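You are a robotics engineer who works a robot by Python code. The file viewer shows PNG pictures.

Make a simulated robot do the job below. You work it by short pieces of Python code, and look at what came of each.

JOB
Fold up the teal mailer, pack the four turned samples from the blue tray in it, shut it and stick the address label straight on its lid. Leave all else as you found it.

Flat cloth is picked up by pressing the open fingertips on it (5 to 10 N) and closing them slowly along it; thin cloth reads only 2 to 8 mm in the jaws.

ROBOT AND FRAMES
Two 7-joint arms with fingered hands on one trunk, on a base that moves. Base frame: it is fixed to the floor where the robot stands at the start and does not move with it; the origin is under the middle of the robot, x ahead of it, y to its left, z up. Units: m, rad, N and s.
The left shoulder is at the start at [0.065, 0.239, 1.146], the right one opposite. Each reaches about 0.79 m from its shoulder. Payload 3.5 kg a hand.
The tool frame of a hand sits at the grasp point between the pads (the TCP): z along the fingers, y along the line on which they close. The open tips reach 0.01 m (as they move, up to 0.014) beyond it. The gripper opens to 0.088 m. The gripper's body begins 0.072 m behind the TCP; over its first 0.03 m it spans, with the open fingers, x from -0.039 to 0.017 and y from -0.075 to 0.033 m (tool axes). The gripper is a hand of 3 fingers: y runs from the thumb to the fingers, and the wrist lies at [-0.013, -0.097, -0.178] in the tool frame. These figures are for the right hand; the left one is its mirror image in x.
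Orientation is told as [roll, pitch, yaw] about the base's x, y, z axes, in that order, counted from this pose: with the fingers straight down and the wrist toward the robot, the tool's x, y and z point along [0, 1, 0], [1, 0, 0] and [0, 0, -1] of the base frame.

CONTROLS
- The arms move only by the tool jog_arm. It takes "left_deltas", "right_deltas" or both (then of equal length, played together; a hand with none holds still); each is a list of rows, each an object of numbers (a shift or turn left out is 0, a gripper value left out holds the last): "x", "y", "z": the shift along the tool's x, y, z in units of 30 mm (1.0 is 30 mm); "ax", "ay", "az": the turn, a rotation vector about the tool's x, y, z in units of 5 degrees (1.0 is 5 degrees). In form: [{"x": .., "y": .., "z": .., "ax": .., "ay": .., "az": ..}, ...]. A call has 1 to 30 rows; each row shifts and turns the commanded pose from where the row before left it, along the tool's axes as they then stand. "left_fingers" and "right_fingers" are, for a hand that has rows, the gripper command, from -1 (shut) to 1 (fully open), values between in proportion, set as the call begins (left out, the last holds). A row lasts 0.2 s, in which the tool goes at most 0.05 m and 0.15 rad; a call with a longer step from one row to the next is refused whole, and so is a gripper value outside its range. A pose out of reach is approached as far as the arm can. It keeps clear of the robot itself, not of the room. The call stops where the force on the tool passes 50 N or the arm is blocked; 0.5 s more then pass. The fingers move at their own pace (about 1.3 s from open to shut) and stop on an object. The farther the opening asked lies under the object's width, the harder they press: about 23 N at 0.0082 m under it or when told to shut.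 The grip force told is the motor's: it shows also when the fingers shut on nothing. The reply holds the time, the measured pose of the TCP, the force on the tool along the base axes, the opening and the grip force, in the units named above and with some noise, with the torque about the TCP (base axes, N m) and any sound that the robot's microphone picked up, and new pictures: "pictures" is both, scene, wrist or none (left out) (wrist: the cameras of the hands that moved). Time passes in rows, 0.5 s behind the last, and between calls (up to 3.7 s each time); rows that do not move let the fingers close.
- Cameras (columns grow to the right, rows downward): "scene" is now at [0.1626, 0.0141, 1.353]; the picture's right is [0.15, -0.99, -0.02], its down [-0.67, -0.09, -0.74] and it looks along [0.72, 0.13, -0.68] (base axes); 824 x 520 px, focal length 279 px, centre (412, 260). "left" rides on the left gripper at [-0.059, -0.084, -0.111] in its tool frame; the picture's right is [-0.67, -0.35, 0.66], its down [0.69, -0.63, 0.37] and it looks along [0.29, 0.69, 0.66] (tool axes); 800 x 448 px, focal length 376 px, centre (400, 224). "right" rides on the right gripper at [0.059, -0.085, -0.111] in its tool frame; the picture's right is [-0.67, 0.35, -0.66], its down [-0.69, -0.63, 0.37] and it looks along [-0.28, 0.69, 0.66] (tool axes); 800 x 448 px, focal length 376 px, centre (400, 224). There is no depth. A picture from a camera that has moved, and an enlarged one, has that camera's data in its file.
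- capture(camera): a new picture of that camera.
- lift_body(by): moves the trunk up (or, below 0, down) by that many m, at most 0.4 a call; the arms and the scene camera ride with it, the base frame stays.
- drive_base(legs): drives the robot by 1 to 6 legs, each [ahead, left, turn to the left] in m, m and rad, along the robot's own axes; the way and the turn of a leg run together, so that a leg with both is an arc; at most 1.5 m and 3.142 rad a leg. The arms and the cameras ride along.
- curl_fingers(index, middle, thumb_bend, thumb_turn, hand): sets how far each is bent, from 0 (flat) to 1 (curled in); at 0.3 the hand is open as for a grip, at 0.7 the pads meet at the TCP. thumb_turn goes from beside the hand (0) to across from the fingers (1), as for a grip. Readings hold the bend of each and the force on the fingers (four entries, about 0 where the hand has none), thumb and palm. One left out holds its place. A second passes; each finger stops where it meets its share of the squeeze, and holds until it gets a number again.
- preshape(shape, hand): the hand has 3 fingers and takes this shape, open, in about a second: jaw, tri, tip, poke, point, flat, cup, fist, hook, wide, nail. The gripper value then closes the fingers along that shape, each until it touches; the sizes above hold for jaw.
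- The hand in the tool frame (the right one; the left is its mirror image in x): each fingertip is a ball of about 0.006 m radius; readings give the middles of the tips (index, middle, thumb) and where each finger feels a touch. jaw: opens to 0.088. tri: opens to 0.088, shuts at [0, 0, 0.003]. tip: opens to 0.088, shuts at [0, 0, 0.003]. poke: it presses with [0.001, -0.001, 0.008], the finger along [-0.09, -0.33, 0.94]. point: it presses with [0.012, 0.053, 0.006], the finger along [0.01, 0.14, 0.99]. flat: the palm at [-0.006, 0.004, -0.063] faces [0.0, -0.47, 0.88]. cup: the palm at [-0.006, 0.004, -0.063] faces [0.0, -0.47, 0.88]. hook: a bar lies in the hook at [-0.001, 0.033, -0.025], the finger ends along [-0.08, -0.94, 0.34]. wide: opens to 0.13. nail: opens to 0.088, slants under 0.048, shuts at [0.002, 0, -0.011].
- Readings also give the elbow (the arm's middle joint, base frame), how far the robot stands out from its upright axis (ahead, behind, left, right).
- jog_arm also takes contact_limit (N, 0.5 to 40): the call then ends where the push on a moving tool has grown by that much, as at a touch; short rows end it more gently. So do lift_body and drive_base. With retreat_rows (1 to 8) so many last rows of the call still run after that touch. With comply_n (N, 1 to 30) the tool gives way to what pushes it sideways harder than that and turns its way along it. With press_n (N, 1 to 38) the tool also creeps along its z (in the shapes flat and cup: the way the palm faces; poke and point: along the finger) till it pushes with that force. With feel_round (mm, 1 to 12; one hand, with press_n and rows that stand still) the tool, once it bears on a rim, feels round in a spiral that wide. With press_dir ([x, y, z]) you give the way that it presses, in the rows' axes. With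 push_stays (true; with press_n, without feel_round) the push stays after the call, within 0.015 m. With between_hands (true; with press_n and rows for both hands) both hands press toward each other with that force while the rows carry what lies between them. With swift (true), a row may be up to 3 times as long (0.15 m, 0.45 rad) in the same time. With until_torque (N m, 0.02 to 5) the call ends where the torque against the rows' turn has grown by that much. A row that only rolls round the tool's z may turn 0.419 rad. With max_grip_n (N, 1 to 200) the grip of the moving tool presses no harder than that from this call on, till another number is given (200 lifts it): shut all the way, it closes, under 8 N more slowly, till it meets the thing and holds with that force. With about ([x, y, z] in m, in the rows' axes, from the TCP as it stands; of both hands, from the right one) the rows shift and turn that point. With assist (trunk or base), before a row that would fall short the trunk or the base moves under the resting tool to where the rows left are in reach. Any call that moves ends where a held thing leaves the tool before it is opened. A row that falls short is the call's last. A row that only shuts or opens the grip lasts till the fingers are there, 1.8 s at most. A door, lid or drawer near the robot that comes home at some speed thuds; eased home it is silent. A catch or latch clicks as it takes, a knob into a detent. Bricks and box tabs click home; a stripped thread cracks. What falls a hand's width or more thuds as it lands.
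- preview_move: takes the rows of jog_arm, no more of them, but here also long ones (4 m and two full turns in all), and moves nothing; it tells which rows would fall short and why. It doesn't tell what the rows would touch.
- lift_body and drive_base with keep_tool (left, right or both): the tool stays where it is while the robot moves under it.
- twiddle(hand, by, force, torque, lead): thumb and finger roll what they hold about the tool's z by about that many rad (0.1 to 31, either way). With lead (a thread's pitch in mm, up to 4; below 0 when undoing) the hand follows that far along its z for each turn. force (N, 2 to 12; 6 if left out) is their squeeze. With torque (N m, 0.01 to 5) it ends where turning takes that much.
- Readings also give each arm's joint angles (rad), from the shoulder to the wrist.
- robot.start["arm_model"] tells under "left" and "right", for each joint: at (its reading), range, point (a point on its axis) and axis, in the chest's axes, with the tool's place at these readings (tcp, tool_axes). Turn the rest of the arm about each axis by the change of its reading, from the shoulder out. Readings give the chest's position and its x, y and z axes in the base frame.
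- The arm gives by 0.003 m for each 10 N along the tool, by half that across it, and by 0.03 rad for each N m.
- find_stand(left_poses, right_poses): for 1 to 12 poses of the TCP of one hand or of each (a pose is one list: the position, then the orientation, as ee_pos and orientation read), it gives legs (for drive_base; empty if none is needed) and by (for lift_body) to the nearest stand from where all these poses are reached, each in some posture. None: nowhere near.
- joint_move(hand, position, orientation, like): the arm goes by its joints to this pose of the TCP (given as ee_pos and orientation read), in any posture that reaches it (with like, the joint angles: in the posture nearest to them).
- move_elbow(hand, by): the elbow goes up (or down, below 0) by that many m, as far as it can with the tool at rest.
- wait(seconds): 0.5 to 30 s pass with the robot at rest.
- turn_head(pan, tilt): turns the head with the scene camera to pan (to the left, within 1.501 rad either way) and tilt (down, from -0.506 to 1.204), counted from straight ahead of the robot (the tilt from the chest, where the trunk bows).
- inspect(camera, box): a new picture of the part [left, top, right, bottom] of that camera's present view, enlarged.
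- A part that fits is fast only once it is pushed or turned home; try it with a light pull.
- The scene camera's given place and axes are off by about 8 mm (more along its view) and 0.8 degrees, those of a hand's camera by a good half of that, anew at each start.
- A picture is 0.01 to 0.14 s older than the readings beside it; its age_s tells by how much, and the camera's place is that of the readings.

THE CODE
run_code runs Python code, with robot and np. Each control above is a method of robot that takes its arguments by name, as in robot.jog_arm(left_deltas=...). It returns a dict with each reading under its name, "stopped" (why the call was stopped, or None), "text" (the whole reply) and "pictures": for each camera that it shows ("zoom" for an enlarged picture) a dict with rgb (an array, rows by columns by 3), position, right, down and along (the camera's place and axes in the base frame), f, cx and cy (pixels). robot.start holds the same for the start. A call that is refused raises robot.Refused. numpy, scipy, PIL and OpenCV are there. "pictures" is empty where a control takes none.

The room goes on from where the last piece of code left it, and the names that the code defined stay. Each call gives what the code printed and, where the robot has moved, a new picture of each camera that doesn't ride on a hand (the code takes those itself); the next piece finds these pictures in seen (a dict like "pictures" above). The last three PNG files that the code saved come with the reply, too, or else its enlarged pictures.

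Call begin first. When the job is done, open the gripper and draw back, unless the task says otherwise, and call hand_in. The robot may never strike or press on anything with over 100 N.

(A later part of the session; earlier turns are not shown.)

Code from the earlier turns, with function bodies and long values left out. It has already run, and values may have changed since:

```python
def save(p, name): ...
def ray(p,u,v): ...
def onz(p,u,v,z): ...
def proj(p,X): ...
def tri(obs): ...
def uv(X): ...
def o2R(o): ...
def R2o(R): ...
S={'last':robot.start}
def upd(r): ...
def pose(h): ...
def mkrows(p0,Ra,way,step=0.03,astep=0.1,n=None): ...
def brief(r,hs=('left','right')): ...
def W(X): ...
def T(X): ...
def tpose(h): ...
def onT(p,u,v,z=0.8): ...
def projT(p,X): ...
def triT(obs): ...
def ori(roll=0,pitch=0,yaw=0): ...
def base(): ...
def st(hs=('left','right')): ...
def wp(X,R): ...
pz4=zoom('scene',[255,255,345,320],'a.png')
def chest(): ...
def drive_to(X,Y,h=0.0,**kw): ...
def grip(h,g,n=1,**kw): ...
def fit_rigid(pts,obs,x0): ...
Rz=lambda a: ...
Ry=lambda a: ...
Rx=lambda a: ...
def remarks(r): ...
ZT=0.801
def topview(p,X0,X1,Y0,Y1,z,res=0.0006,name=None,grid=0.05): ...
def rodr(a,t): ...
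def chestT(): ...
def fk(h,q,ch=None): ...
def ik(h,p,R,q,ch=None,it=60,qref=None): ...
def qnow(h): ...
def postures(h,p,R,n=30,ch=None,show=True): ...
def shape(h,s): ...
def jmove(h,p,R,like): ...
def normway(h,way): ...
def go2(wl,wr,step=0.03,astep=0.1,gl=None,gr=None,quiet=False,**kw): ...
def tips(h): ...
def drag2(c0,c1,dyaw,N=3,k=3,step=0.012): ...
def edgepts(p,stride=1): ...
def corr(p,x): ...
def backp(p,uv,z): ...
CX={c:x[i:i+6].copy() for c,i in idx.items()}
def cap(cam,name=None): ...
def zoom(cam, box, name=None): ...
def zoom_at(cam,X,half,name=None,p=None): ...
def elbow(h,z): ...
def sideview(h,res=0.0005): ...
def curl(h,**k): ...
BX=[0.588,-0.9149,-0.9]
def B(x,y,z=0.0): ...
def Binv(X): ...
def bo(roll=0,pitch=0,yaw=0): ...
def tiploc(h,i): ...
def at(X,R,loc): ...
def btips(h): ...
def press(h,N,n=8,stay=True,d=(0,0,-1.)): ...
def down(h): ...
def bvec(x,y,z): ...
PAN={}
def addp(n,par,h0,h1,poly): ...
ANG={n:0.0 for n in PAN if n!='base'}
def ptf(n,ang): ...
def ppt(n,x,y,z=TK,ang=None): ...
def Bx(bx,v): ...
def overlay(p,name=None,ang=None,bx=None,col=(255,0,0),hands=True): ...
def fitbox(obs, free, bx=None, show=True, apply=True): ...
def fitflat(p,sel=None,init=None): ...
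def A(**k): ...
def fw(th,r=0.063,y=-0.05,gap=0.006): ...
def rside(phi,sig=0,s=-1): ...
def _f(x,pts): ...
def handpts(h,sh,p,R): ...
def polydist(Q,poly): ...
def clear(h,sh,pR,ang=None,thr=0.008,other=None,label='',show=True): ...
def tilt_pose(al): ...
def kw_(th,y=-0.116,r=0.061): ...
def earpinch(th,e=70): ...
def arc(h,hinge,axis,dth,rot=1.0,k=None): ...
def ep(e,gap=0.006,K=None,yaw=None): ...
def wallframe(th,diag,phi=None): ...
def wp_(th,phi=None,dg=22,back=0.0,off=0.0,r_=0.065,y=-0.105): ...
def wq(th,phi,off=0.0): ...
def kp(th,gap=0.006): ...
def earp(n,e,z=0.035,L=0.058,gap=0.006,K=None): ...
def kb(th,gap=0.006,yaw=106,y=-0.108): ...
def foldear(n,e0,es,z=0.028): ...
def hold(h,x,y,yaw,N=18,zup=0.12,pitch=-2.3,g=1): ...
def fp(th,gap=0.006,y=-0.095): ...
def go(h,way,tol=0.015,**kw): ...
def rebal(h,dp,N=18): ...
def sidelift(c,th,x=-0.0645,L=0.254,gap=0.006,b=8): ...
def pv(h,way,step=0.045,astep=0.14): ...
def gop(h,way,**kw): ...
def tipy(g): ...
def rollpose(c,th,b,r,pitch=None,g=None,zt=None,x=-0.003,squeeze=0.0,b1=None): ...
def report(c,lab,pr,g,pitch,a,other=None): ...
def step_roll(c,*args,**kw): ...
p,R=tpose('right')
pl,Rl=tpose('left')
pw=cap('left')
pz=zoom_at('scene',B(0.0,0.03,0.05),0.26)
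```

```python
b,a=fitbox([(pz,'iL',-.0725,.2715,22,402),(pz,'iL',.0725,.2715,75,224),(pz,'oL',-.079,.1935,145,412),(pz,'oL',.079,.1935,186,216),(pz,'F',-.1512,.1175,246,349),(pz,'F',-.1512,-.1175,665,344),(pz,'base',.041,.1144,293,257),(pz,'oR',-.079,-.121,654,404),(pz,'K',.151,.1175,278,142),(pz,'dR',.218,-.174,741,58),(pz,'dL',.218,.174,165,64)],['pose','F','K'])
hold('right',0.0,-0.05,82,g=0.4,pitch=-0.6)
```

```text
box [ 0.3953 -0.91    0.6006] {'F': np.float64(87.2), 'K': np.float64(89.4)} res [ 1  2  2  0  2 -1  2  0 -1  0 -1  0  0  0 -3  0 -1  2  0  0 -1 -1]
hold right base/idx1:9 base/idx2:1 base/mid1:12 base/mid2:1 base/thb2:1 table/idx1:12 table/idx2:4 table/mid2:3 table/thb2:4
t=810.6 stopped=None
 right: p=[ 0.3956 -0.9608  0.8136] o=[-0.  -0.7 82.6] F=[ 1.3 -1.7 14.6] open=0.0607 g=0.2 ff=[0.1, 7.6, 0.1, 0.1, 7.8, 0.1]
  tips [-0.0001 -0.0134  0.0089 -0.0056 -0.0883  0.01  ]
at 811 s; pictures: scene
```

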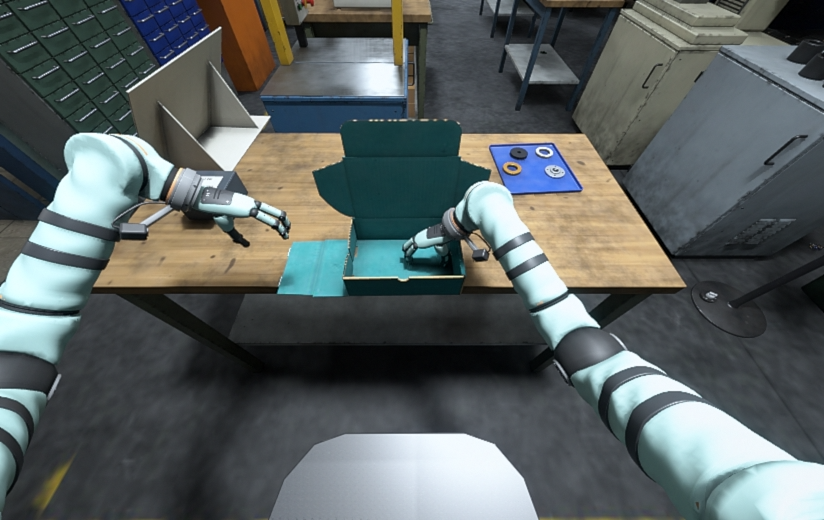

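```python
gop('left',[(B(-0.09,0.27,0.07),bo(0,-15,-35)),(B(-0.085,0.255,0.05),bo(0,-25,0))],quiet=True)
shape('left','nail')
X,R=sidelift('L',0,x=-0.095,gap=0.011,b=0)[0]
go('left',[(X+[0,0,0.03],R),X],grip=0.1,quiet=True)
go('left',[sidelift('L',0,x=-0.0645,gap=0.011,b=0)[0]],step=0.006,contact_limit=2.5); print(btips('left')[2],qnow('left'))
for th,b_ in ((3,1),(8,3),(16,5),(25,7),(35,8),(45,8),(55,8),(65,8),(75,8),(85,8)):
    r=go('left',[sidelift('L',th,b=b_)[0]],step=0.008,quiet=True); print(th,r['left_finger forces'],np.round(T(r['left_contact_force']),1),r['right_finger forces'])
    if r['left_finger forces'][4]<0.15 and th>10: break
a=sidelift('L',th)[1]
pw=cap('left'); overlay(pw,'b.png',a); pz=zoom_at('scene',B(0.0,0.06,0.07),0.24); overlay(pz,'a.png',a);
```

```text
t=818.7 stopped=None
 left: p=[ 0.361  -0.6554  0.7944] o=[  0.2 -25.1   0.3] F=[1.  0.5 0. ] open=0.0481 g=0.1 ff=[0.0, 0.0, 0.0, 0.0, 0.0, 0.0]
[-0.064   0.2553 -0.0104] [ 0.026  0.237 -0.045  2.035  0.295 -0.97   0.473]
3 [0.0, 0.1, 0.0, 0.0, 0.4, 0.0] [-0.9 -0.3  0. ] [2.5, 2.1, 0.1, 0.0, 13.2, 0.0]
8 [0.0, 0.0, 0.0, 0.0, 0.6, 0.0] [-0.8  0.3 -0.7] [2.2, 2.0, 0.0, 0.0, 13.7, 0.1]
16 [0.1, 0.0, 0.1, 0.1, 0.9, 0.1] [-0.1  0.9  0.2] [2.3, 2.1, 0.0, 0.1, 13.3, 0.1]
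25 [0.0, 0.0, 0.0, 0.0, 1.2, 0.1] [-1.4 -0.8 -0.3] [2.4, 2.1, 0.1, 0.0, 13.4, 0.0]
35 [0.0, 0.1, 0.0, 0.0, 0.9, 0.0] [ 1.   1.7 -0.1] [2.2, 2.1, 0.0, 0.0, 13.6, 0.1]
45 [0.0, 0.0, 0.0, 0.0, 0.9, 0.1] [ 0.3  1.3 -0.1] [3.0, 2.8, 0.0, 0.1, 11.9, 0.0]
55 [0.0, 0.0, 0.0, 0.1, 0.9, 0.1] [ 0.1  1.1 -0.6] [2.6, 2.7, 0.0, 0.0, 11.9, 0.0]
65 [0.1, 0.0, 0.0, 0.0, 1.0, 0.0] [ 0.   1.1 -0.5] [2.7, 2.8, 0.1, 0.0, 11.8, 0.1]
75 [0.1, 0.1, 0.1, 0.0, 0.8, 0.0] [-0.9  1.1  0. ] [2.4, 2.7, 0.0, 0.1, 12.1, 0.0]
85 [0.0, 0.1, 0.0, 0.1, 0.7, 0.0] [0.3 1.4 0.6] [2.3, 2.8, 0.0, 0.0, 12.0, 0.1]
at 829 s; pictures: scene, b.png, a.png
```

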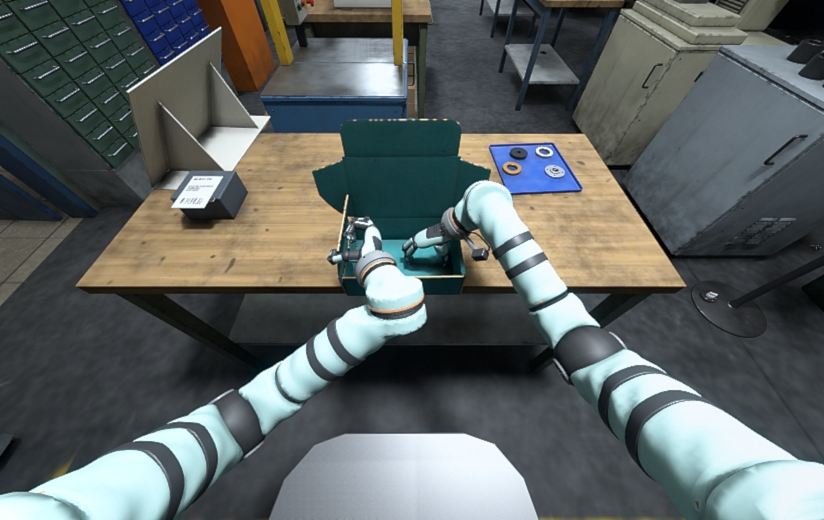

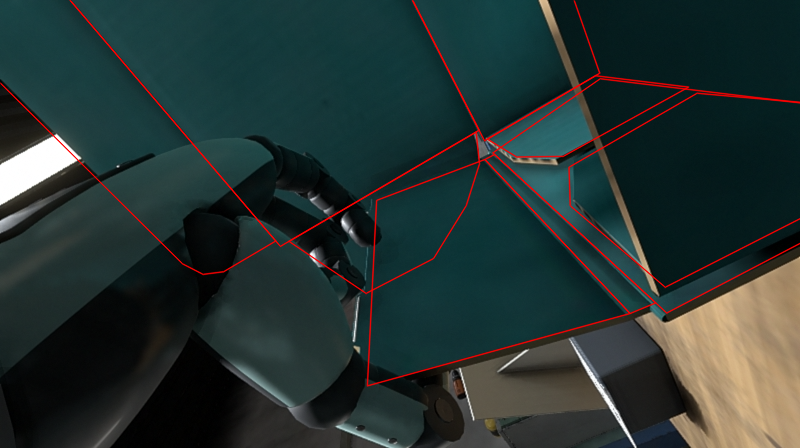

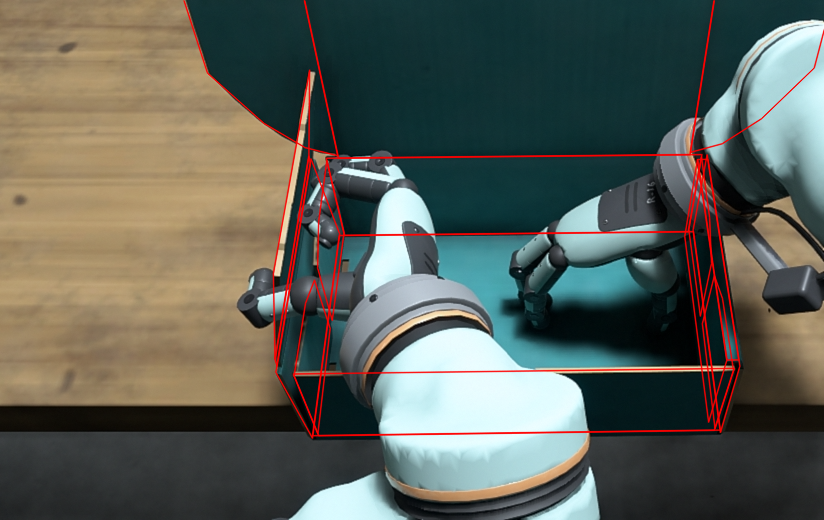

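```python
for th,b_ in ((78,7),(70,5),(62,3),(55,1),(48,0)):
    r=go('left',[sidelift('L',th,b=b_)[0]],step=0.01,quiet=True); print(th,r['left_finger forces'])
    if r['left_finger forces'][4]<0.12: break
p,R=tpose('left')
gop('left',[p+bvec(-0.03,0,0),p+bvec(-0.095,0,-0.01)],step=0.012,quiet=True)
gop('left',[(B(-0.135,0.2,0.05),Rz(BX[2])@Rx(25)@ori(0,-20,0)),(B(-0.125,0.30,0.04),bo(0,-15,-30)),(B(-0.11,0.34,0.10),bo(0,-25,-70))],quiet=True)
shape('left','jaw')
a=A(oL=51); pw=cap('left'); overlay(pw,'b.png',a); pz=zoom_at('scene',B(0.0,0.06,0.07),0.24); overlay(pz,'a.png',a)
pd1=zoom_at('scene',[0.56,-0.40,0.87],0.16,'c.png')
```

```text
78 [0.1, 0.0, 0.0, 0.0, 0.6, 0.0]
70 [0.1, 0.1, 0.0, 0.0, 0.3, 0.0]
62 [0.1, 0.1, 0.0, 0.1, 0.2, 0.0]
55 [0.1, 0.1, 0.0, 0.1, 0.2, 0.1]
48 [0.0, 0.0, 0.1, 0.0, 0.1, 0.0]
at 841 s; pictures: scene, b.png, a.png, c.png
```

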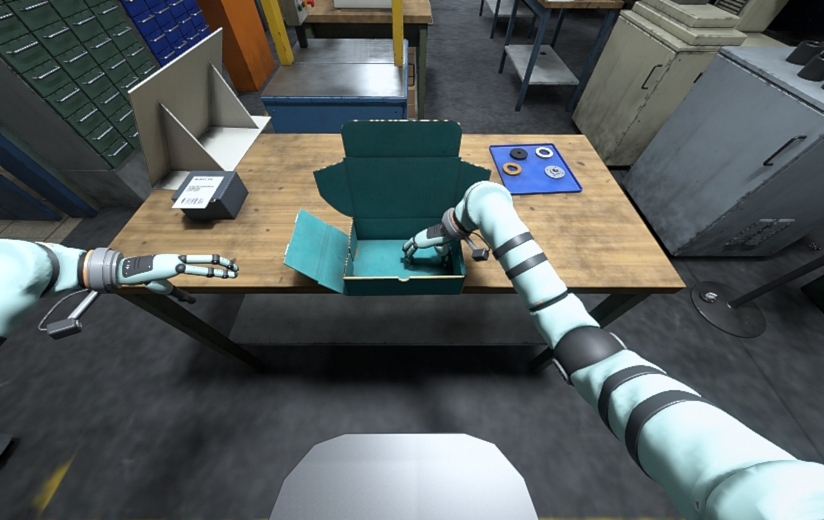

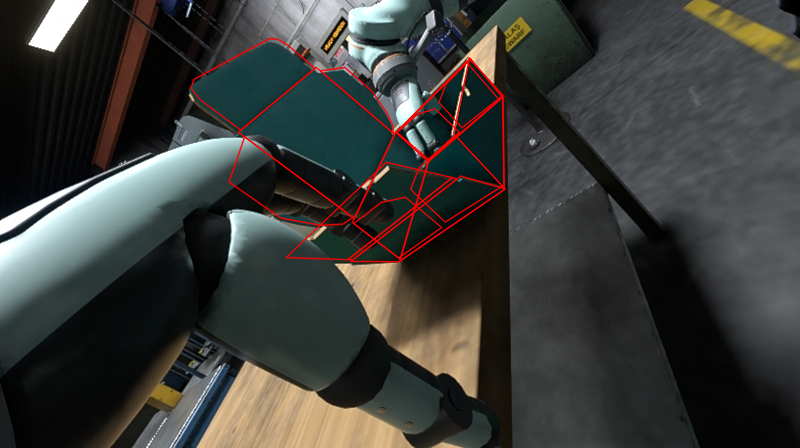

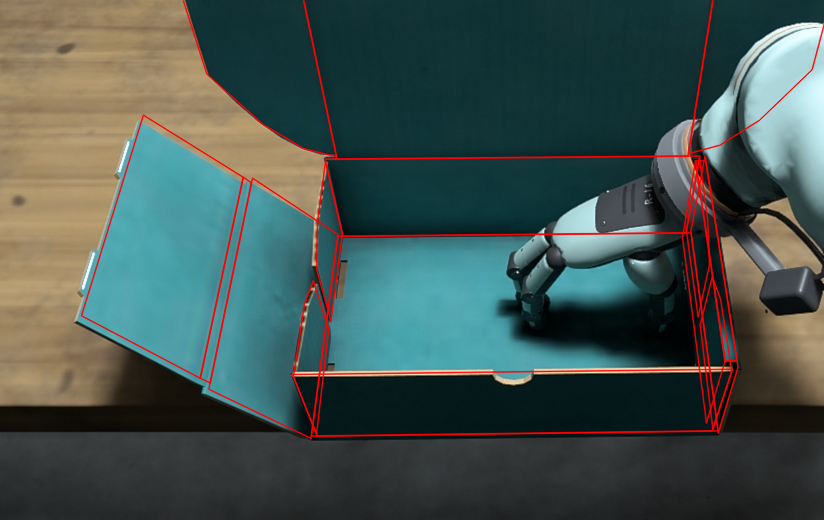

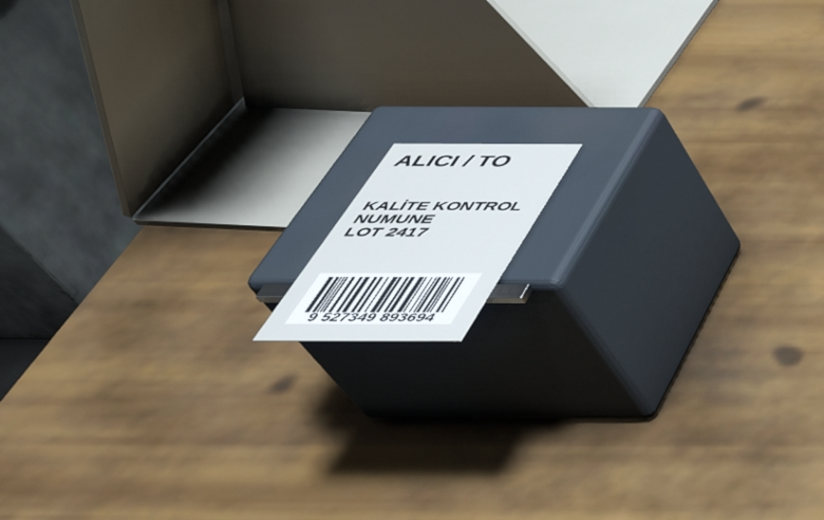

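```python
pz4c=corr(pz4,CX['scene'])
LAB=[]
for a_,b_ in (((253,341),(196,398)),((462,341),(408,397)),((582,144),(485,158)),((393,144),(291,158))):
    X,e=triT([(pd1,*a_),(pz4c,*b_)]); LAB.append(X); print(X,e)
print('dispenser foot',onT(pd1,652,420,ZT),onT(pd1,740,248,ZT),onT(pd1,368,417,ZT))
ANG['oL']=47
pr,g,pi_,a=rollpose('L',45,0,.062,-48,1); report('L','start',pr,g,pi_,a)
nm,P,rad=handpts('left',1,*pr); print('max X of hand',(P[:,0]+rad).max(),P[nm=='wrist'][-1])
```

```text
[ 0.5079 -0.3683  0.8767] [array([ 0.3, -0.3]), array([-0.3,  0.3])]
[ 0.5078 -0.4447  0.8767] [array([ 0.2, -0.2]), array([-0.2,  0.2])]
[ 0.6214 -0.4451  0.8777] [array([ 0., -0.]), array([-0.,  0.])]
[ 0.6229 -0.3676  0.8766] [array([ 0.1, -0.1]), array([-0.1,  0.1])]
dispenser foot [ 0.5413 -0.4639  0.801 ] [ 0.6483 -0.4643  0.801 ] [ 0.5432 -0.3463  0.801 ]
start g 1.00 pitch -48 iL/idx2:1 iL/mid1:-3 iL/mid2:-2
max X of hand 0.44865776368346744 [ 0.4005 -0.4481  0.9075]
at 841 s; pictures: none, as the robot has not moved
```

```python
(X,R),g,_,a=rollpose('L',45,0,.062,-50,1)
gop('left',[(X+bvec(-0.04,0.06,-0.005),R),(X+bvec(0,0.016,-0.008),R)],grip=1,quiet=True); print(qnow('left'))
for th,b_,r_,pi_,g in ((48,0,.062,-50,1),(58,2,.062,-52,1),(70,5,.06,-52,1),(80,7,.06,-52,1),(89,8,.058,-52,1),(90,18,.058,-52,1),(90,28,.058,-48,0.9)):
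    r,a=step_roll('L',th,b_,r_,pi_,g)
r,a=step_roll('L',90,36,.058,zt=.047)
r,a=step_roll('L',90,45,.058,zt=.05)
pw=cap('left'); overlay(pw,'b.png',a); pz=zoom_at('scene',B(0.0,0.09,0.05),0.15); save(pz,'c.png')
```

```text
PREVIEW left left hand would fall short: row 5 (row 5: joint 5 at its end (1 is at the shoulder); short by 0.006 m and 0.052 rad; another posture of the arm reaches the last pose; with assist the robot looks for a place from which the rows are in reach)
left fingertips at the last pose, as now bent (base frame): [[0.749, -0.178, 0.889], [0.76, -0.169, 0.888], [0.706, -0.131, 0.814]]
Traceback (most recent call last):
  File "code113", line 3, in <module>
    gop('left',[(X+bvec(-0.04,0.06,-0.005),R),(X+bvec(0,0.016,-0.008),R)],grip=1,quiet=True); print(qnow('left'))
    ~~~^^^^^^^^^^^^^^^^^^^^^^^^^^^^^^^^^^^^^^^^^^^^^^^^^^^^^^^^^^^^^^^^^^^^^^^^^^^^^^^^^^^^^
  File "code101", line 9, in gop
    if not pv(h,way): raise RuntimeError('not reachable')
                      ^^^^^^^^^^^^^^^^^^^^^^^^^^^^^^^^^^^
RuntimeError: not reachable
at 841 s; pictures: scene
```

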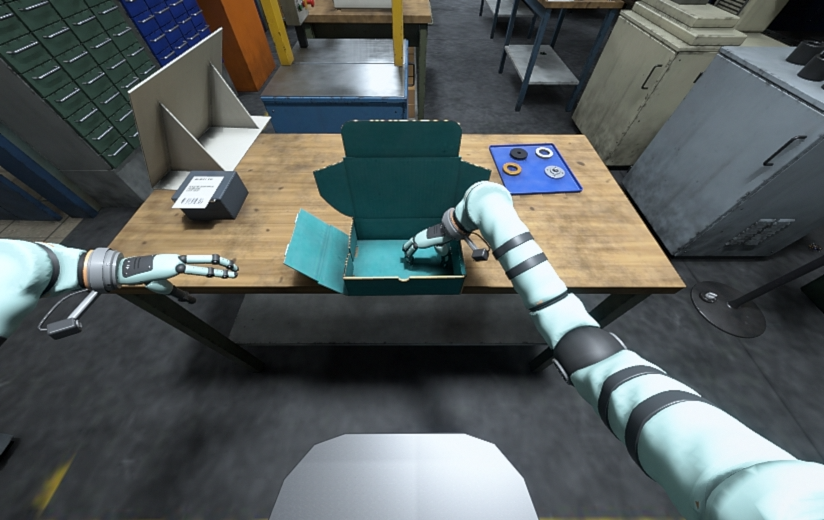

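```python
def rollpose(c,th,b,r,pitch=None,g=None,zt=None,x=-0.003,squeeze=0.0,b1=None,yaw=90):
    s=1 if c=='L' else -1; a=A(**{'o'+c:th,'s'+c:(b if b1 is None else b1),'i'+c:(b if b1 is None else 2*b-b1)})
    Pf=ppt('i'+c,x,s*(0.2+r),-0.006+squeeze,a)
    if zt is not None:
        Pt=ppt('o'+c,x,s*(0.121+zt),-0.006+squeeze,a); d=Pf-Pt; D=np.linalg.norm(d)
        g=float(np.clip((D/2-0.006)/0.044*2-1,-1,1)); pitch=-np.degrees(np.arctan2(d[2],-s*d[1]))
    R=bo(0,pitch,-s*yaw)
    return at(B(*Pf),R,[0,tipy(g),0.0025]),g,pitch,a
seq=((48,0,.062,-50,1,70),(58,2,.062,-52,1,72),(70,5,.06,-52,1,75),(80,7,.06,-52,1,78),(89,8,.058,-52,1,82),(90,18,.058,-52,1,86),(90,28,.058,-48,0.9,90))
(X,R),g,_,a=rollpose('L',45,0,.062,-50,1,yaw=70)
way=[(X+bvec(-0.04,0.06,-0.005),R),(X+bvec(0,0.016,-0.008),R)]
print(pv('left',way+[rollpose('L',*s[:5],yaw=s[5])[0] for s in seq]+[rollpose('L',90,45,.058,zt=.05)[0],rollpose('L',90,86,.048,zt=.028,b1=88)[0]]))
gop('left',way,grip=1,quiet=True); print(qnow('left'))
for s in seq: r,a=step_roll('L',*s[:5],yaw=s[5])
r,a=step_roll('L',90,36,.058,zt=.047)
r,a=step_roll('L',90,45,.058,zt=.05)
pw=cap('left'); overlay(pw,'b.png',a); pz=zoom_at('scene',B(0.0,0.09,0.05),0.15); save(pz,'c.png')
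```

```text
True
[ 0.414  0.602  0.127  1.199  2.571 -1.677 -1.044]
(48, 0, 0.062, -50, 1) g1.00 [0.0, 0.0, 0.0, 0.0, 0.1, 0.0] [0.5 0.5 0.7] hold [-0.7 -0.3 18.1] None
(58, 2, 0.062, -52, 1) g1.00 [0.3, 0.0, 0.0, 0.0, 0.1, 0.0] [-0.6  0.4  0.3] hold [ 0.3 -0.1 17.7] None
(70, 5, 0.06, -52, 1) g1.00 [0.5, 0.0, 0.0, 0.0, 0.0, 0.0] [-0.6  1.5  0.1] hold [-0.7 -1.  17.5] None
(80, 7, 0.06, -52, 1) g1.00 [0.6, 0.0, 0.0, 0.0, 0.1, 0.0] [0.1 0.8 0.3] hold [ 0.1 -0.5 18. ] None
(89, 8, 0.058, -52, 1) g1.00 [0.0, 0.9, 0.0, 0.1, 0.0, 0.0] [-0.4  1.7 -0.3] hold [-0.2 -1.3 16.8] None
(90, 18, 0.058, -52, 1) g1.00 [0.0, 2.0, 0.0, 0.0, 0.0, 0.0] [0.9 2.  0.4] hold [-0.5  0.1 17.5] None
(90, 28, 0.058, -48, 0.9) g0.90 [0.0, 2.0, 0.0, 0.0, 0.0, 0.0] [0.5 1.3 1.5] hold [-0.1  0.  18.4] None
(90, 36, 0.058) g0.66 [1.8, 0.0, 0.0, 0.1, 3.8, 0.0] [0.6 4.9 1.4] hold [-0.7 -0.9 17.7] None
(90, 45, 0.058) g0.50 [1.7, 0.1, 0.0, 0.0, 1.2, 0.0] [0.6 2.5 1.4] hold [ 0.1  0.1 18. ] None
at 856 s; pictures: scene, b.png, c.png
```

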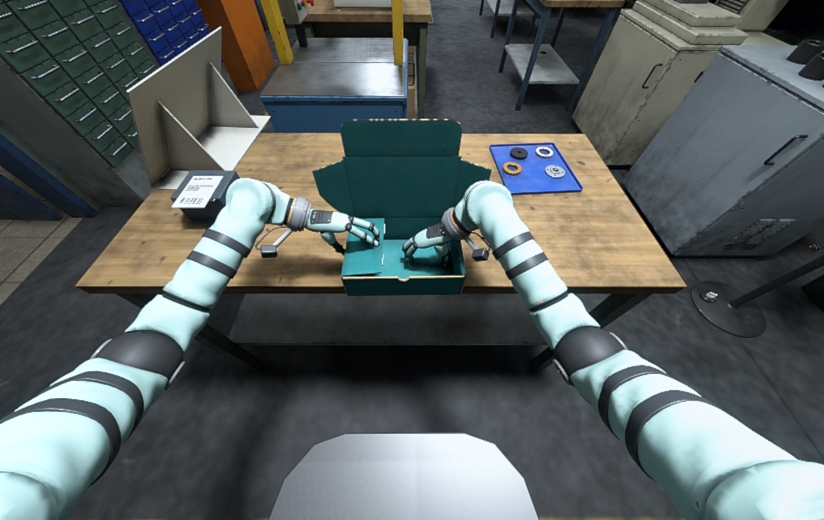

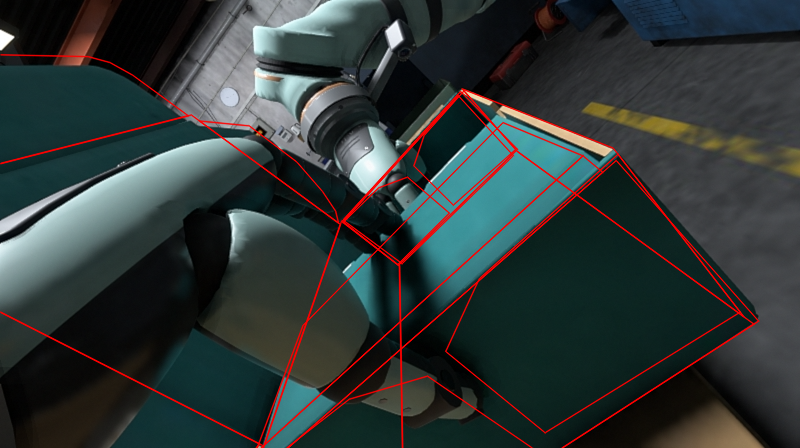

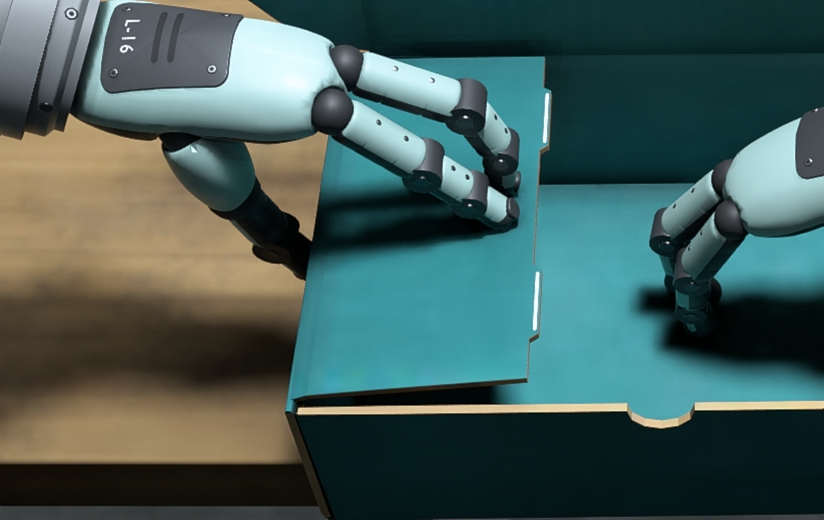

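```python
for b_,r_,zt in ((52,.057,.048),(59,.056,.045),(66,.054,.041),(72,.053,.035),(77,.052,.031),(81,.051,.028)):
    r,a=step_roll('L',90,b_,r_,zt=zt,b1=88)
    if max(r['left_finger forces'])>12: break
save(zoom_at('scene',B(0.0,0.09,0.03),0.13),'a.png')
clicks=False
for i,g in enumerate((-0.62,-0.75,-1,-1,-1,-1)):
    p,R=tpose('left'); F=T(S['last']['left_contact_force'])
    r=go('left',[p+bvec(0,0.0015 if F[1]>-3 else 0,0.002 if F[2]>-2 else 0)],n=4,quiet=True,grip=g); print(r['left_finger forces'],np.round(T(r['left_contact_force']),1),r['left_opening'],btips('left')[[0,2]].ravel(),np.round(T(r['right_contact_force']),1))
    if 'click' in r['text'] or r['left_opening']<0.011: break
pw=cap('left'); save(pw,'b.png'); pz=zoom_at('scene',B(0.0,0.09,0.03),0.13); save(pz,'c.png')
```

```text
(90, 52, 0.057) g0.39 [1.5, 0.1, 0.0, 0.1, 3.6, 0.1] [-0.2  2.1  1.9] hold [ 0.3 -0.6 18.2] None
(90, 59, 0.056) g0.25 [1.7, 0.3, 0.1, 0.1, 7.0, 0.1] [-1.2  5.5  3.2] hold [ 1.  -1.3 17.3] None
(90, 66, 0.054) g0.07 [1.8, 0.8, 0.0, 0.0, 3.7, 0.0] [0.  2.8 4.5] hold [-0.2 -0.7 17.4] None
(90, 72, 0.053) g-0.11 [2.3, 0.6, 0.0, 0.0, 6.6, 0.0] [0.6 3.9 4.9] hold [-0.7 -1.1 17.8] None
(90, 77, 0.052) g-0.29 [2.3, 0.3, 0.0, 0.1, 4.4, 0.0] [0.6 3.  3.7] hold [ 0.6 -0.2 17. ] None
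(90, 81, 0.051) g-0.44 [5.4, 1.6, 0.1, 0.0, 10.9, 0.1] [-0.6  4.1  1.3] hold [-0.3 -1.5 17.7] None
[6.2, 2.9, 0.0, 0.0, 11.6, 0.0] [-0.6  2.1  2. ] 0.0199 [-0.0086  0.0964  0.0288 -0.0042  0.1281  0.031 ] [ 1.2 -0.2 17.4]
[11.0, 6.4, 0.0, 0.0, 16.9, 0.0] [ 1.2 -1.  -1.2] 0.0173 [-0.0102  0.0979  0.0289 -0.0056  0.1269  0.0309] [-1.7  0.7 17.9]
[9.9, 5.2, 0.0, 0.0, 17.6, 0.1] [-0.5  2.1  1. ] 0.0165 [-0.0077  0.1005  0.0309 -0.004   0.1256  0.0337] [-1.2 -1.9 17.8]
[10.0, 5.5, 0.1, 0.0, 18.0, 0.0] [ 0.6  1.3 -1. ] 0.0132 [-0.0088  0.1044  0.0331 -0.0039  0.1255  0.0351] [-0.1 -2.6 17. ]
   >> heard: click, click, click, click
[9.7, 6.7, 0.1, 0.0, 18.0, 0.0] [-1.4  2.2  0.3] 0.0075 [-0.0071  0.1097  0.0361 -0.0029  0.1258  0.0372] [ 0.5 -3.1 17.5]
at 868 s; pictures: scene, a.png, b.png, c.png
```

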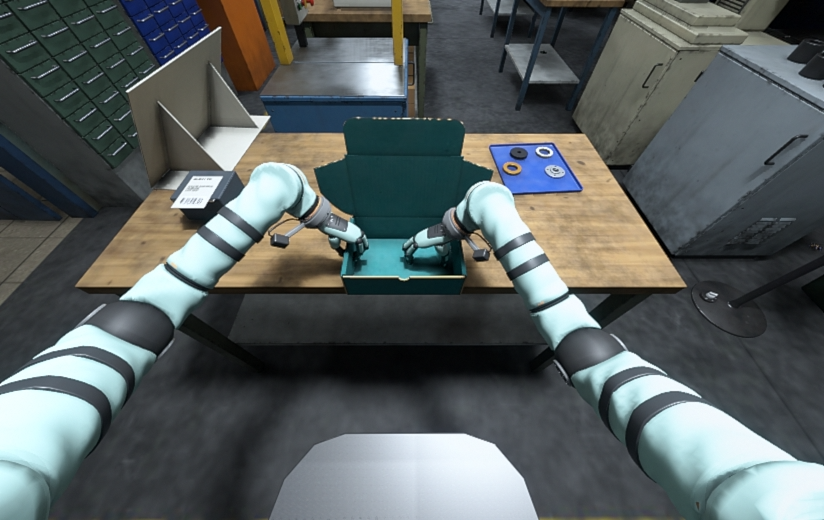

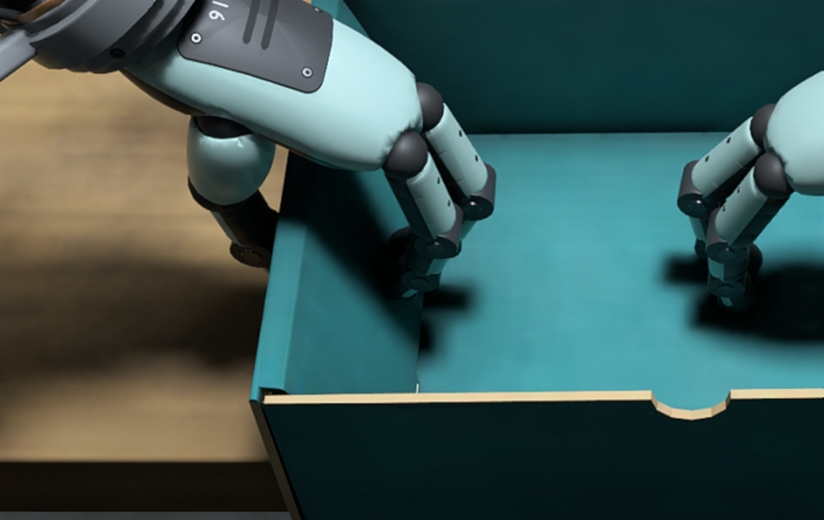

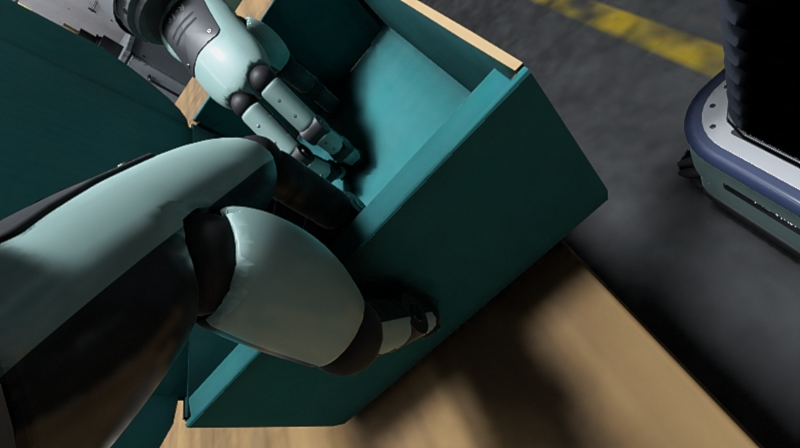

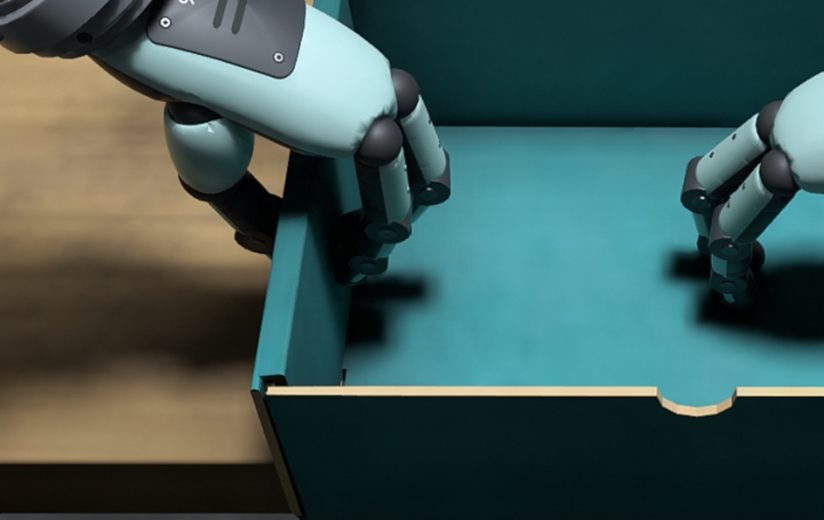

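```python
import inspect as _ins
st()
print(BX, ANG)
p=cap('scene','s.png')
```

```text
t=868.3 stopped=None
 left: p=[ 0.3906 -0.7939  0.8397] o=[ -0.1   2.5 -89.7] F=[-1.4  2.2  0.3] open=0.0075 g=23.1 ff=[9.7, 6.7, 0.1, 0.0, 18.0, 0.0]
 right: p=[ 0.3957 -0.9601  0.8128] o=[ 0.1 -1.3 82.4] F=[ 0.5 -3.1 17.5] open=0.0604 g=0.8 ff=[8.1, 4.1, 0.0, 0.1, 5.6, 0.0]
[np.float64(0.3953165889470805), np.float64(-0.9100382758374709), np.float64(0.6005620635635616)] {'F': np.float64(87.17713199314304), 'K': np.float64(89.43863888946811), 'lid': -1.4, 'tuck': 0.0, 'eFL': 90, 'eKL': 90, 'dL': 0.0, 'oL': 47, 'sL': 0.0, 'iL': 0.0, 'eFR': 90, 'eKR': 90, 'dR': 0.0, 'oR': 90, 'sR': 90, 'iR': 90}
at 868 s; pictures: s.png
```

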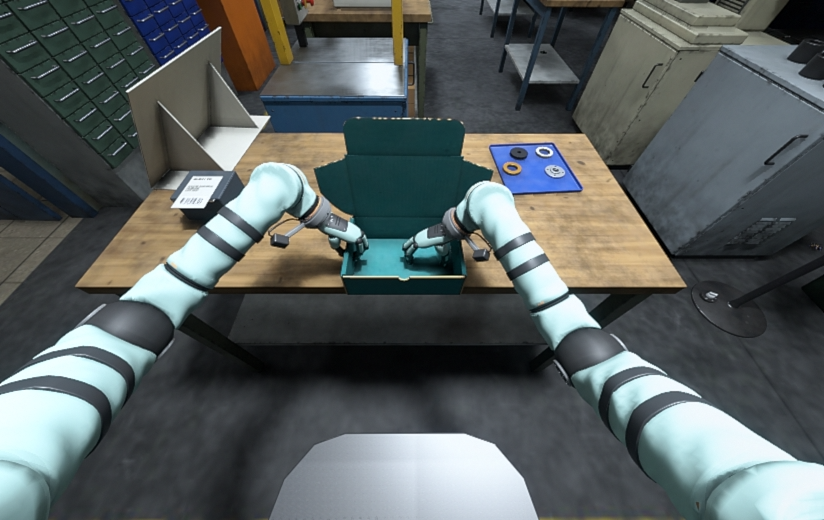

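```python
p,R=tpose('left')
r=go('left',[(p+np.array([0,0,-0.004]),R)],step=0.002,contact_limit=4)
grip('left',-0.7)
grip('left',-0.2)
print(btips('left'))
print(S['last'].get('text'))
```

```text
t=869.0 stopped=None
 left: p=[ 0.3908 -0.7943  0.8383] o=[ -0.1   2.5 -89.7] F=[-2.3  2.5  0. ] open=0.0075 g=22.5 ff=[9.6, 6.6, 0.0, 0.0, 18.3, 0.0]
t=869.9 stopped=None
 left: p=[ 0.3916 -0.7944  0.8383] o=[  0.1   2.6 -89.7] F=[0.2 1.4 0. ] open=0.0152 g=0.0 ff=[0.1, 0.0, 0.0, 0.0, 0.4, 0.0]
t=870.8 stopped=None
 left: p=[ 0.3915 -0.7945  0.8381] o=[  0.1   2.6 -89.7] F=[-0.1 -0.1  0.6] open=0.0343 g=0.1 ff=[0.0, 0.0, 0.0, 0.0, 0.0, 0.0]
[[-0.0077  0.0926  0.033 ]
 [ 0.0073  0.0924  0.0334]
 [-0.002   0.1408  0.0359]]
time_s: 870.8
left_ee_pos: [0.8462, -0.2617, 0.8381]
left_orientation: [0.001, 0.045, -0.752]
left_contact_force: [0.0, -0.2, 0.6]
left_mean force: [-0.11, 0.22, 0.21]
left_wrist_torque: [0.01, -0.01, 0.0]
left_opening: 0.0343
left_gripper_force: 0.1
left_shape: jaw
left_bend: [0.54, 0.55, 0.54, 1.0]
left_finger forces: [0.0, 0.0, 0.0, 0.0, 0.0, 0.0]
left_fingertips: [[-0.005, 0.0231, 0.0031], [0.01, 0.0233, 0.0027], [0.0005, -0.0252, 0.0023]]
left_joint angles: [0.881, 0.597, -0.548, 1.433, 1.873, -1.7, -0.408]
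left_elbow: [0.5143, -0.269, 0.9815]
right_ee_pos: [0.9696, -0.3719, 0.8128]
right_orientation: [0.002, -0.009, 2.254]
right_contact_force: [-0.2, 0.2, 16.9]
right_mean force: [-0.19, 0.24, 16.9]
right_still pressing with: 18
right_wrist_torque: [-0.21, -0.17, -0.02]
right_opening: 0.0606
right_gripper_force: 0.7
right_shape: jaw
right_bend: [0.43, 0.43, 0.42, 0.99]
right_finger forces: [2.2, 3.5, 0.1, 0.1, 11.5, 0.1]
right_fingertips: [[0.0055, 0.0359, 0.0029], [-0.0102, 0.0354, 0.0032], [-0.0006, -0.039, 0.0014]]
right_touch: [[0.0082, 0.0394, 0.0088], [-0.0081, 0.0347, 0.0092], [0.0025, -0.0428, 0.0088]]
right_joint angles: [0.796, 0.223, -0.3, 1.356, 1.503, -1.784, -0.337]
right_elbow: [0.956, -0.7087, 0.9288]
left joints allow a turn about the tool's z of: [3.665, -2.793]
trunk travel left (down, up): [-0.226, 0.228]
robot x, y, heading: [0.5778, -0.724, 0.819]
stands out: [0.588, 0.261, 0.437, 0.333]
chest position: [0.5854, -0.7126, 1.15]
chest axes: [[0.6816, 0.7184, -0.1392], [-0.7255, 0.6882, -0.0006], [0.0954, 0.1014, 0.9903]]
head pan, tilt: [0.0, 0.799]
stops so far: 1
at 871 s; pictures: scene
```

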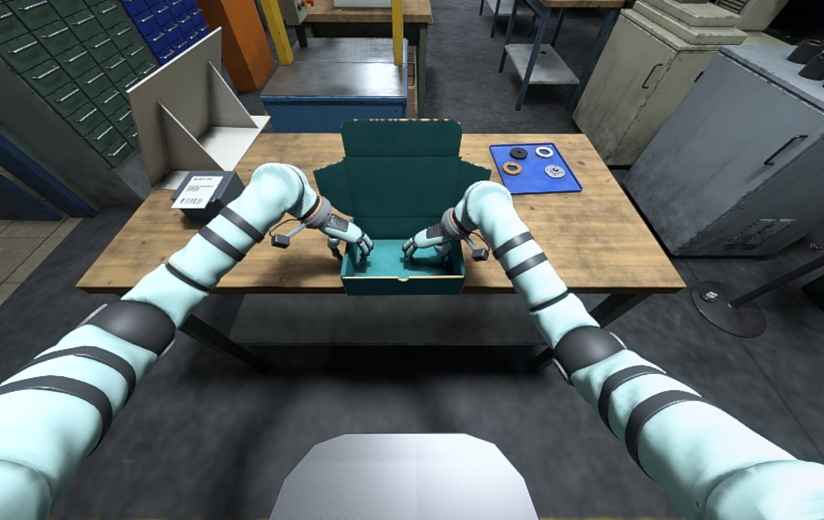

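```python
ANG.update(oL=90,sL=90,iL=90)
p,R=tpose('left')
r=go('left',[(p+np.array([0,0,0.10]),R)],step=0.015)
pl=cap('left','l.png'); pr=cap('right','r.png')
ps=zoom('scene',[320,190,500,305],'z.png')
```

```text
t=872.7 stopped=None
 left: p=[ 0.3899 -0.7941  0.9383] o=[  0.1   2.6 -89.7] F=[-1.1 -0.5  0.9] open=0.0347 g=0.0 ff=[0.0, 0.1, 0.0, 0.0, 0.1, 0.0]
at 873 s; pictures: scene, l.png, r.png, z.png
```

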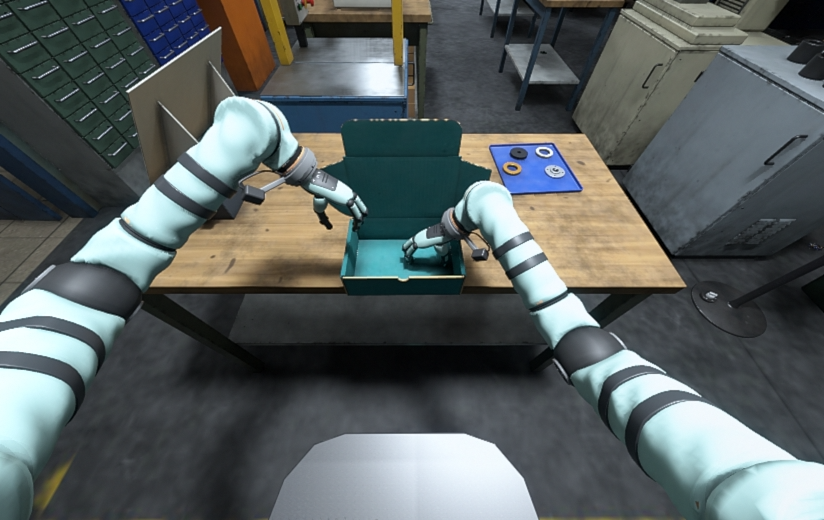

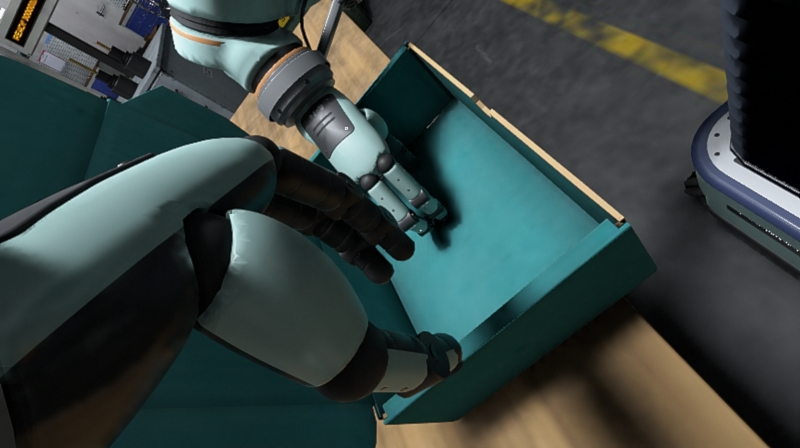

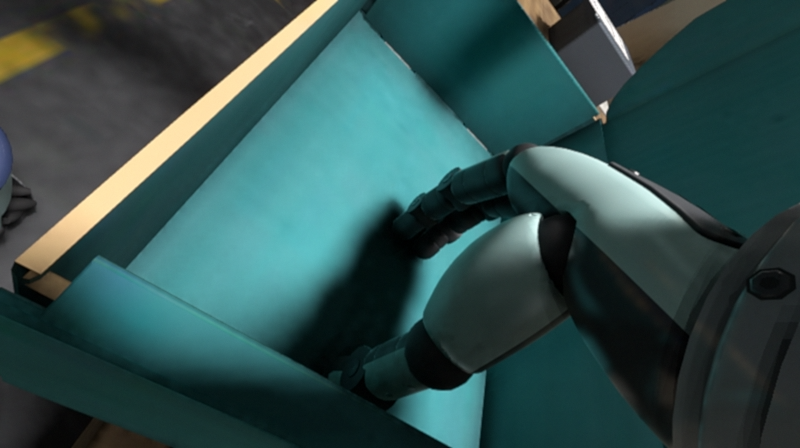

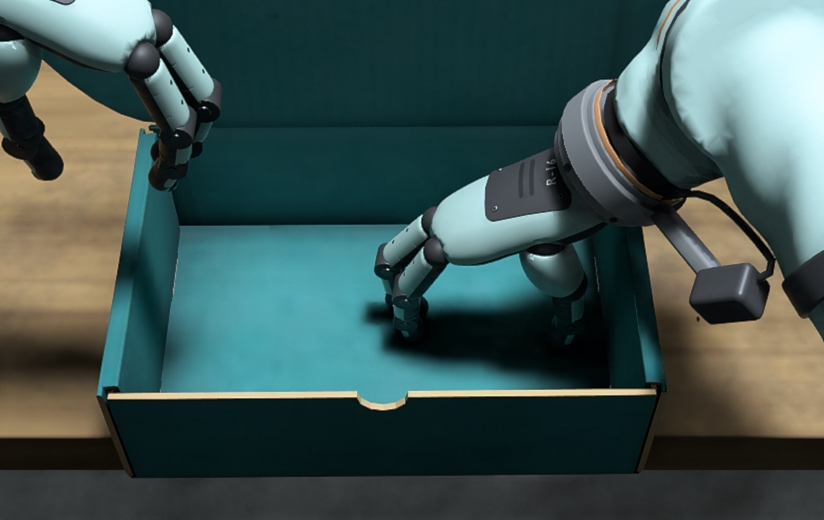

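```python
p,R=tpose('right')
r=go('right',[(p+np.array([0,0,0.01]),R),(p+np.array([0,0,0.125]),R)],step=0.015)
r=go('right',[(np.array([0.39,-1.026,0.94]),ori(0,2.5,90))],grip=-0.2)
ps=zoom('scene',[300,105,520,305],'z.png')
overlay(ps,'o.png',hands=False)
print(PAN.keys())
for k,v in PAN.items(): print(k,v)
```

```text
!! right off target by 7 mm, 0.1 deg
t=874.8 stopped=None
 right: p=[ 0.3955 -0.9618  0.9306] o=[ 0.1 -0.4 82.6] F=[-0.6  0.2 -0.3] open=0.0607 g=0.0 ff=[0.1, 0.0, 0.0, 0.0, 0.0, 0.0]
t=875.9 stopped=None
 right: p=[ 0.3913 -1.0259  0.9379] o=[ 0.4  2.2 89.8] F=[1.1 0.3 0.5] open=0.0308 g=0.0 ff=[0.1, 0.0, 0.1, 0.0, 0.1, 0.0]
dict_keys(['base', 'F', 'K', 'lid', 'tuck', 'eFL', 'eKL', 'dL', 'oL', 'sL', 'iL', 'eFR', 'eKR', 'dR', 'oR', 'sR', 'iR'])
base {'par': None, 'h0': None, 'h1': None, 'poly': array([[-0.0775, -0.121 ],
       [-0.0775,  0.121 ],
       [ 0.0775,  0.121 ],
       [ 0.0775, -0.121 ]])}
F {'par': 'base', 'h0': array([-0.0775, -0.1   ,  0.0014]), 'h1': array([-0.0775,  0.1   ,  0.0014]), 'poly': array([[-0.0775, -0.1175],
       [-0.1512, -0.1175],
       [-0.1512,  0.1175],
       [-0.0775,  0.1175]])}
K {'par': 'base', 'h0': array([0.0775, 0.1   , 0.0014]), 'h1': array([ 0.0775, -0.1   ,  0.0014]), 'poly': array([[ 0.0775, -0.1175],
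       [ 0.151 , -0.1175],
       [ 0.151 ,  0.1175],
       [ 0.0775,  0.1175]])}
lid {'par': 'K', 'h0': array([0.151 , 0.1   , 0.0014]), 'h1': array([ 0.151 , -0.1   ,  0.0014]), 'poly': array([[ 0.151 , -0.11  ],
       [ 0.3035, -0.11  ],
       [ 0.3035,  0.11  ],
       [ 0.151 ,  0.11  ]])}
tuck {'par': 'lid', 'h0': array([0.3035, 0.1   , 0.0014]), 'h1': array([ 0.3035, -0.1   ,  0.0014]), 'poly': array([[ 0.3035, -0.105 ],
       [ 0.351 , -0.105 ],
       [ 0.365 , -0.099 ],
       [ 0.371 , -0.085 ],
       [ 0.371 ,  0.085 ],
       [ 0.365 ,  0.099 ],
       [ 0.351 ,  0.105 ],
       [ 0.3035,  0.105 ]])}
eFL {'par': 'F', 'h0': array([-0.1   ,  0.1175,  0.0014]), 'h1': array([0.1   , 0.1175, 0.0014]), 'poly': array([[-0.08  ,  0.1175],
       [-0.08  ,  0.191 ],
       [-0.133 ,  0.191 ],
       [-0.146 ,  0.166 ],
       [-0.149 ,  0.1175]])}
eKL {'par': 'K', 'h0': array([-0.1   ,  0.1175,  0.0014]), 'h1': array([0.1   , 0.1175, 0.0014]), 'poly': array([[0.08  , 0.1175],
       [0.08  , 0.191 ],
       [0.133 , 0.191 ],
       [0.146 , 0.166 ],
       [0.149 , 0.1175]])}
dL {'par': 'lid', 'h0': array([-0.1   ,  0.11  ,  0.0014]), 'h1': array([0.1   , 0.11  , 0.0014]), 'poly': array([[0.153, 0.11 ],
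       [0.16 , 0.129],
       [0.18 , 0.15 ],
       [0.218, 0.174],
       [0.275, 0.174],
       [0.296, 0.11 ]])}
oL {'par': 'base', 'h0': array([-0.1   ,  0.121 ,  0.0014]), 'h1': array([0.1   , 0.121 , 0.0014]), 'poly': array([[-0.079 ,  0.121 ],
       [-0.079 ,  0.1935],
       [ 0.079 ,  0.1935],
       [ 0.079 ,  0.121 ]])}
sL {'par': 'oL', 'h0': array([-0.1   ,  0.1935,  0.0014]), 'h1': array([0.1   , 0.1935, 0.0014]), 'poly': array([[-0.075 ,  0.1935],
       [-0.075 ,  0.2   ],
       [ 0.075 ,  0.2   ],
       [ 0.075 ,  0.1935]])}
iL {'par': 'sL', 'h0': array([-0.1   ,  0.2   ,  0.0014]), 'h1': array([0.1   , 0.2   , 0.0014]), 'poly': array([[-0.075 ,  0.2   ],
       [-0.0725,  0.2715],
       [ 0.0725,  0.2715],
       [ 0.075 ,  0.2   ]])}
eFR {'par': 'F', 'h0': array([ 0.1   , -0.1175,  0.0014]), 'h1': array([-0.1   , -0.1175,  0.0014]), 'poly': array([[-0.08  , -0.1175],
       [-0.08  , -0.191 ],
       [-0.133 , -0.191 ],
       [-0.146 , -0.166 ],
       [-0.149 , -0.1175]])}
eKR {'par': 'K', 'h0': array([ 0.1   , -0.1175,  0.0014]), 'h1': array([-0.1   , -0.1175,  0.0014]), 'poly': array([[ 0.08  , -0.1175],
       [ 0.08  , -0.191 ],
       [ 0.133 , -0.191 ],
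       [ 0.146 , -0.166 ],
       [ 0.149 , -0.1175]])}
dR {'par': 'lid', 'h0': array([ 0.1   , -0.11  ,  0.0014]), 'h1': array([-0.1   , -0.11  ,  0.0014]), 'poly': array([[ 0.153, -0.11 ],
       [ 0.16 , -0.129],
       [ 0.18 , -0.15 ],
       [ 0.218, -0.174],
       [ 0.275, -0.174],
       [ 0.296, -0.11 ]])}
oR {'par': 'base', 'h0': array([ 0.1   , -0.121 ,  0.0014]), 'h1': array([-0.1   , -0.121 ,  0.0014]), 'poly': array([[-0.079 , -0.121 ],
       [-0.079 , -0.1935],
       [ 0.079 , -0.1935],
       [ 0.079 , -0.121 ]])}
sR {'par': 'oR', 'h0': array([ 0.1   , -0.1935,  0.0014]), 'h1': array([-0.1   , -0.1935,  0.0014]), 'poly': array([[-0.075 , -0.1935],
       [-0.075 , -0.2   ],
       [ 0.075 , -0.2   ],
       [ 0.075 , -0.1935]])}
iR {'par': 'sR', 'h0': array([ 0.1   , -0.2   ,  0.0014]), 'h1': array([-0.1   , -0.2   ,  0.0014]), 'poly': array([[-0.075 , -0.2   ],
       [-0.0725, -0.2715],
       [ 0.0725, -0.2715],
       [ 0.075 , -0.2   ]])}
at 876 s; pictures: scene, z.png, o.png
```

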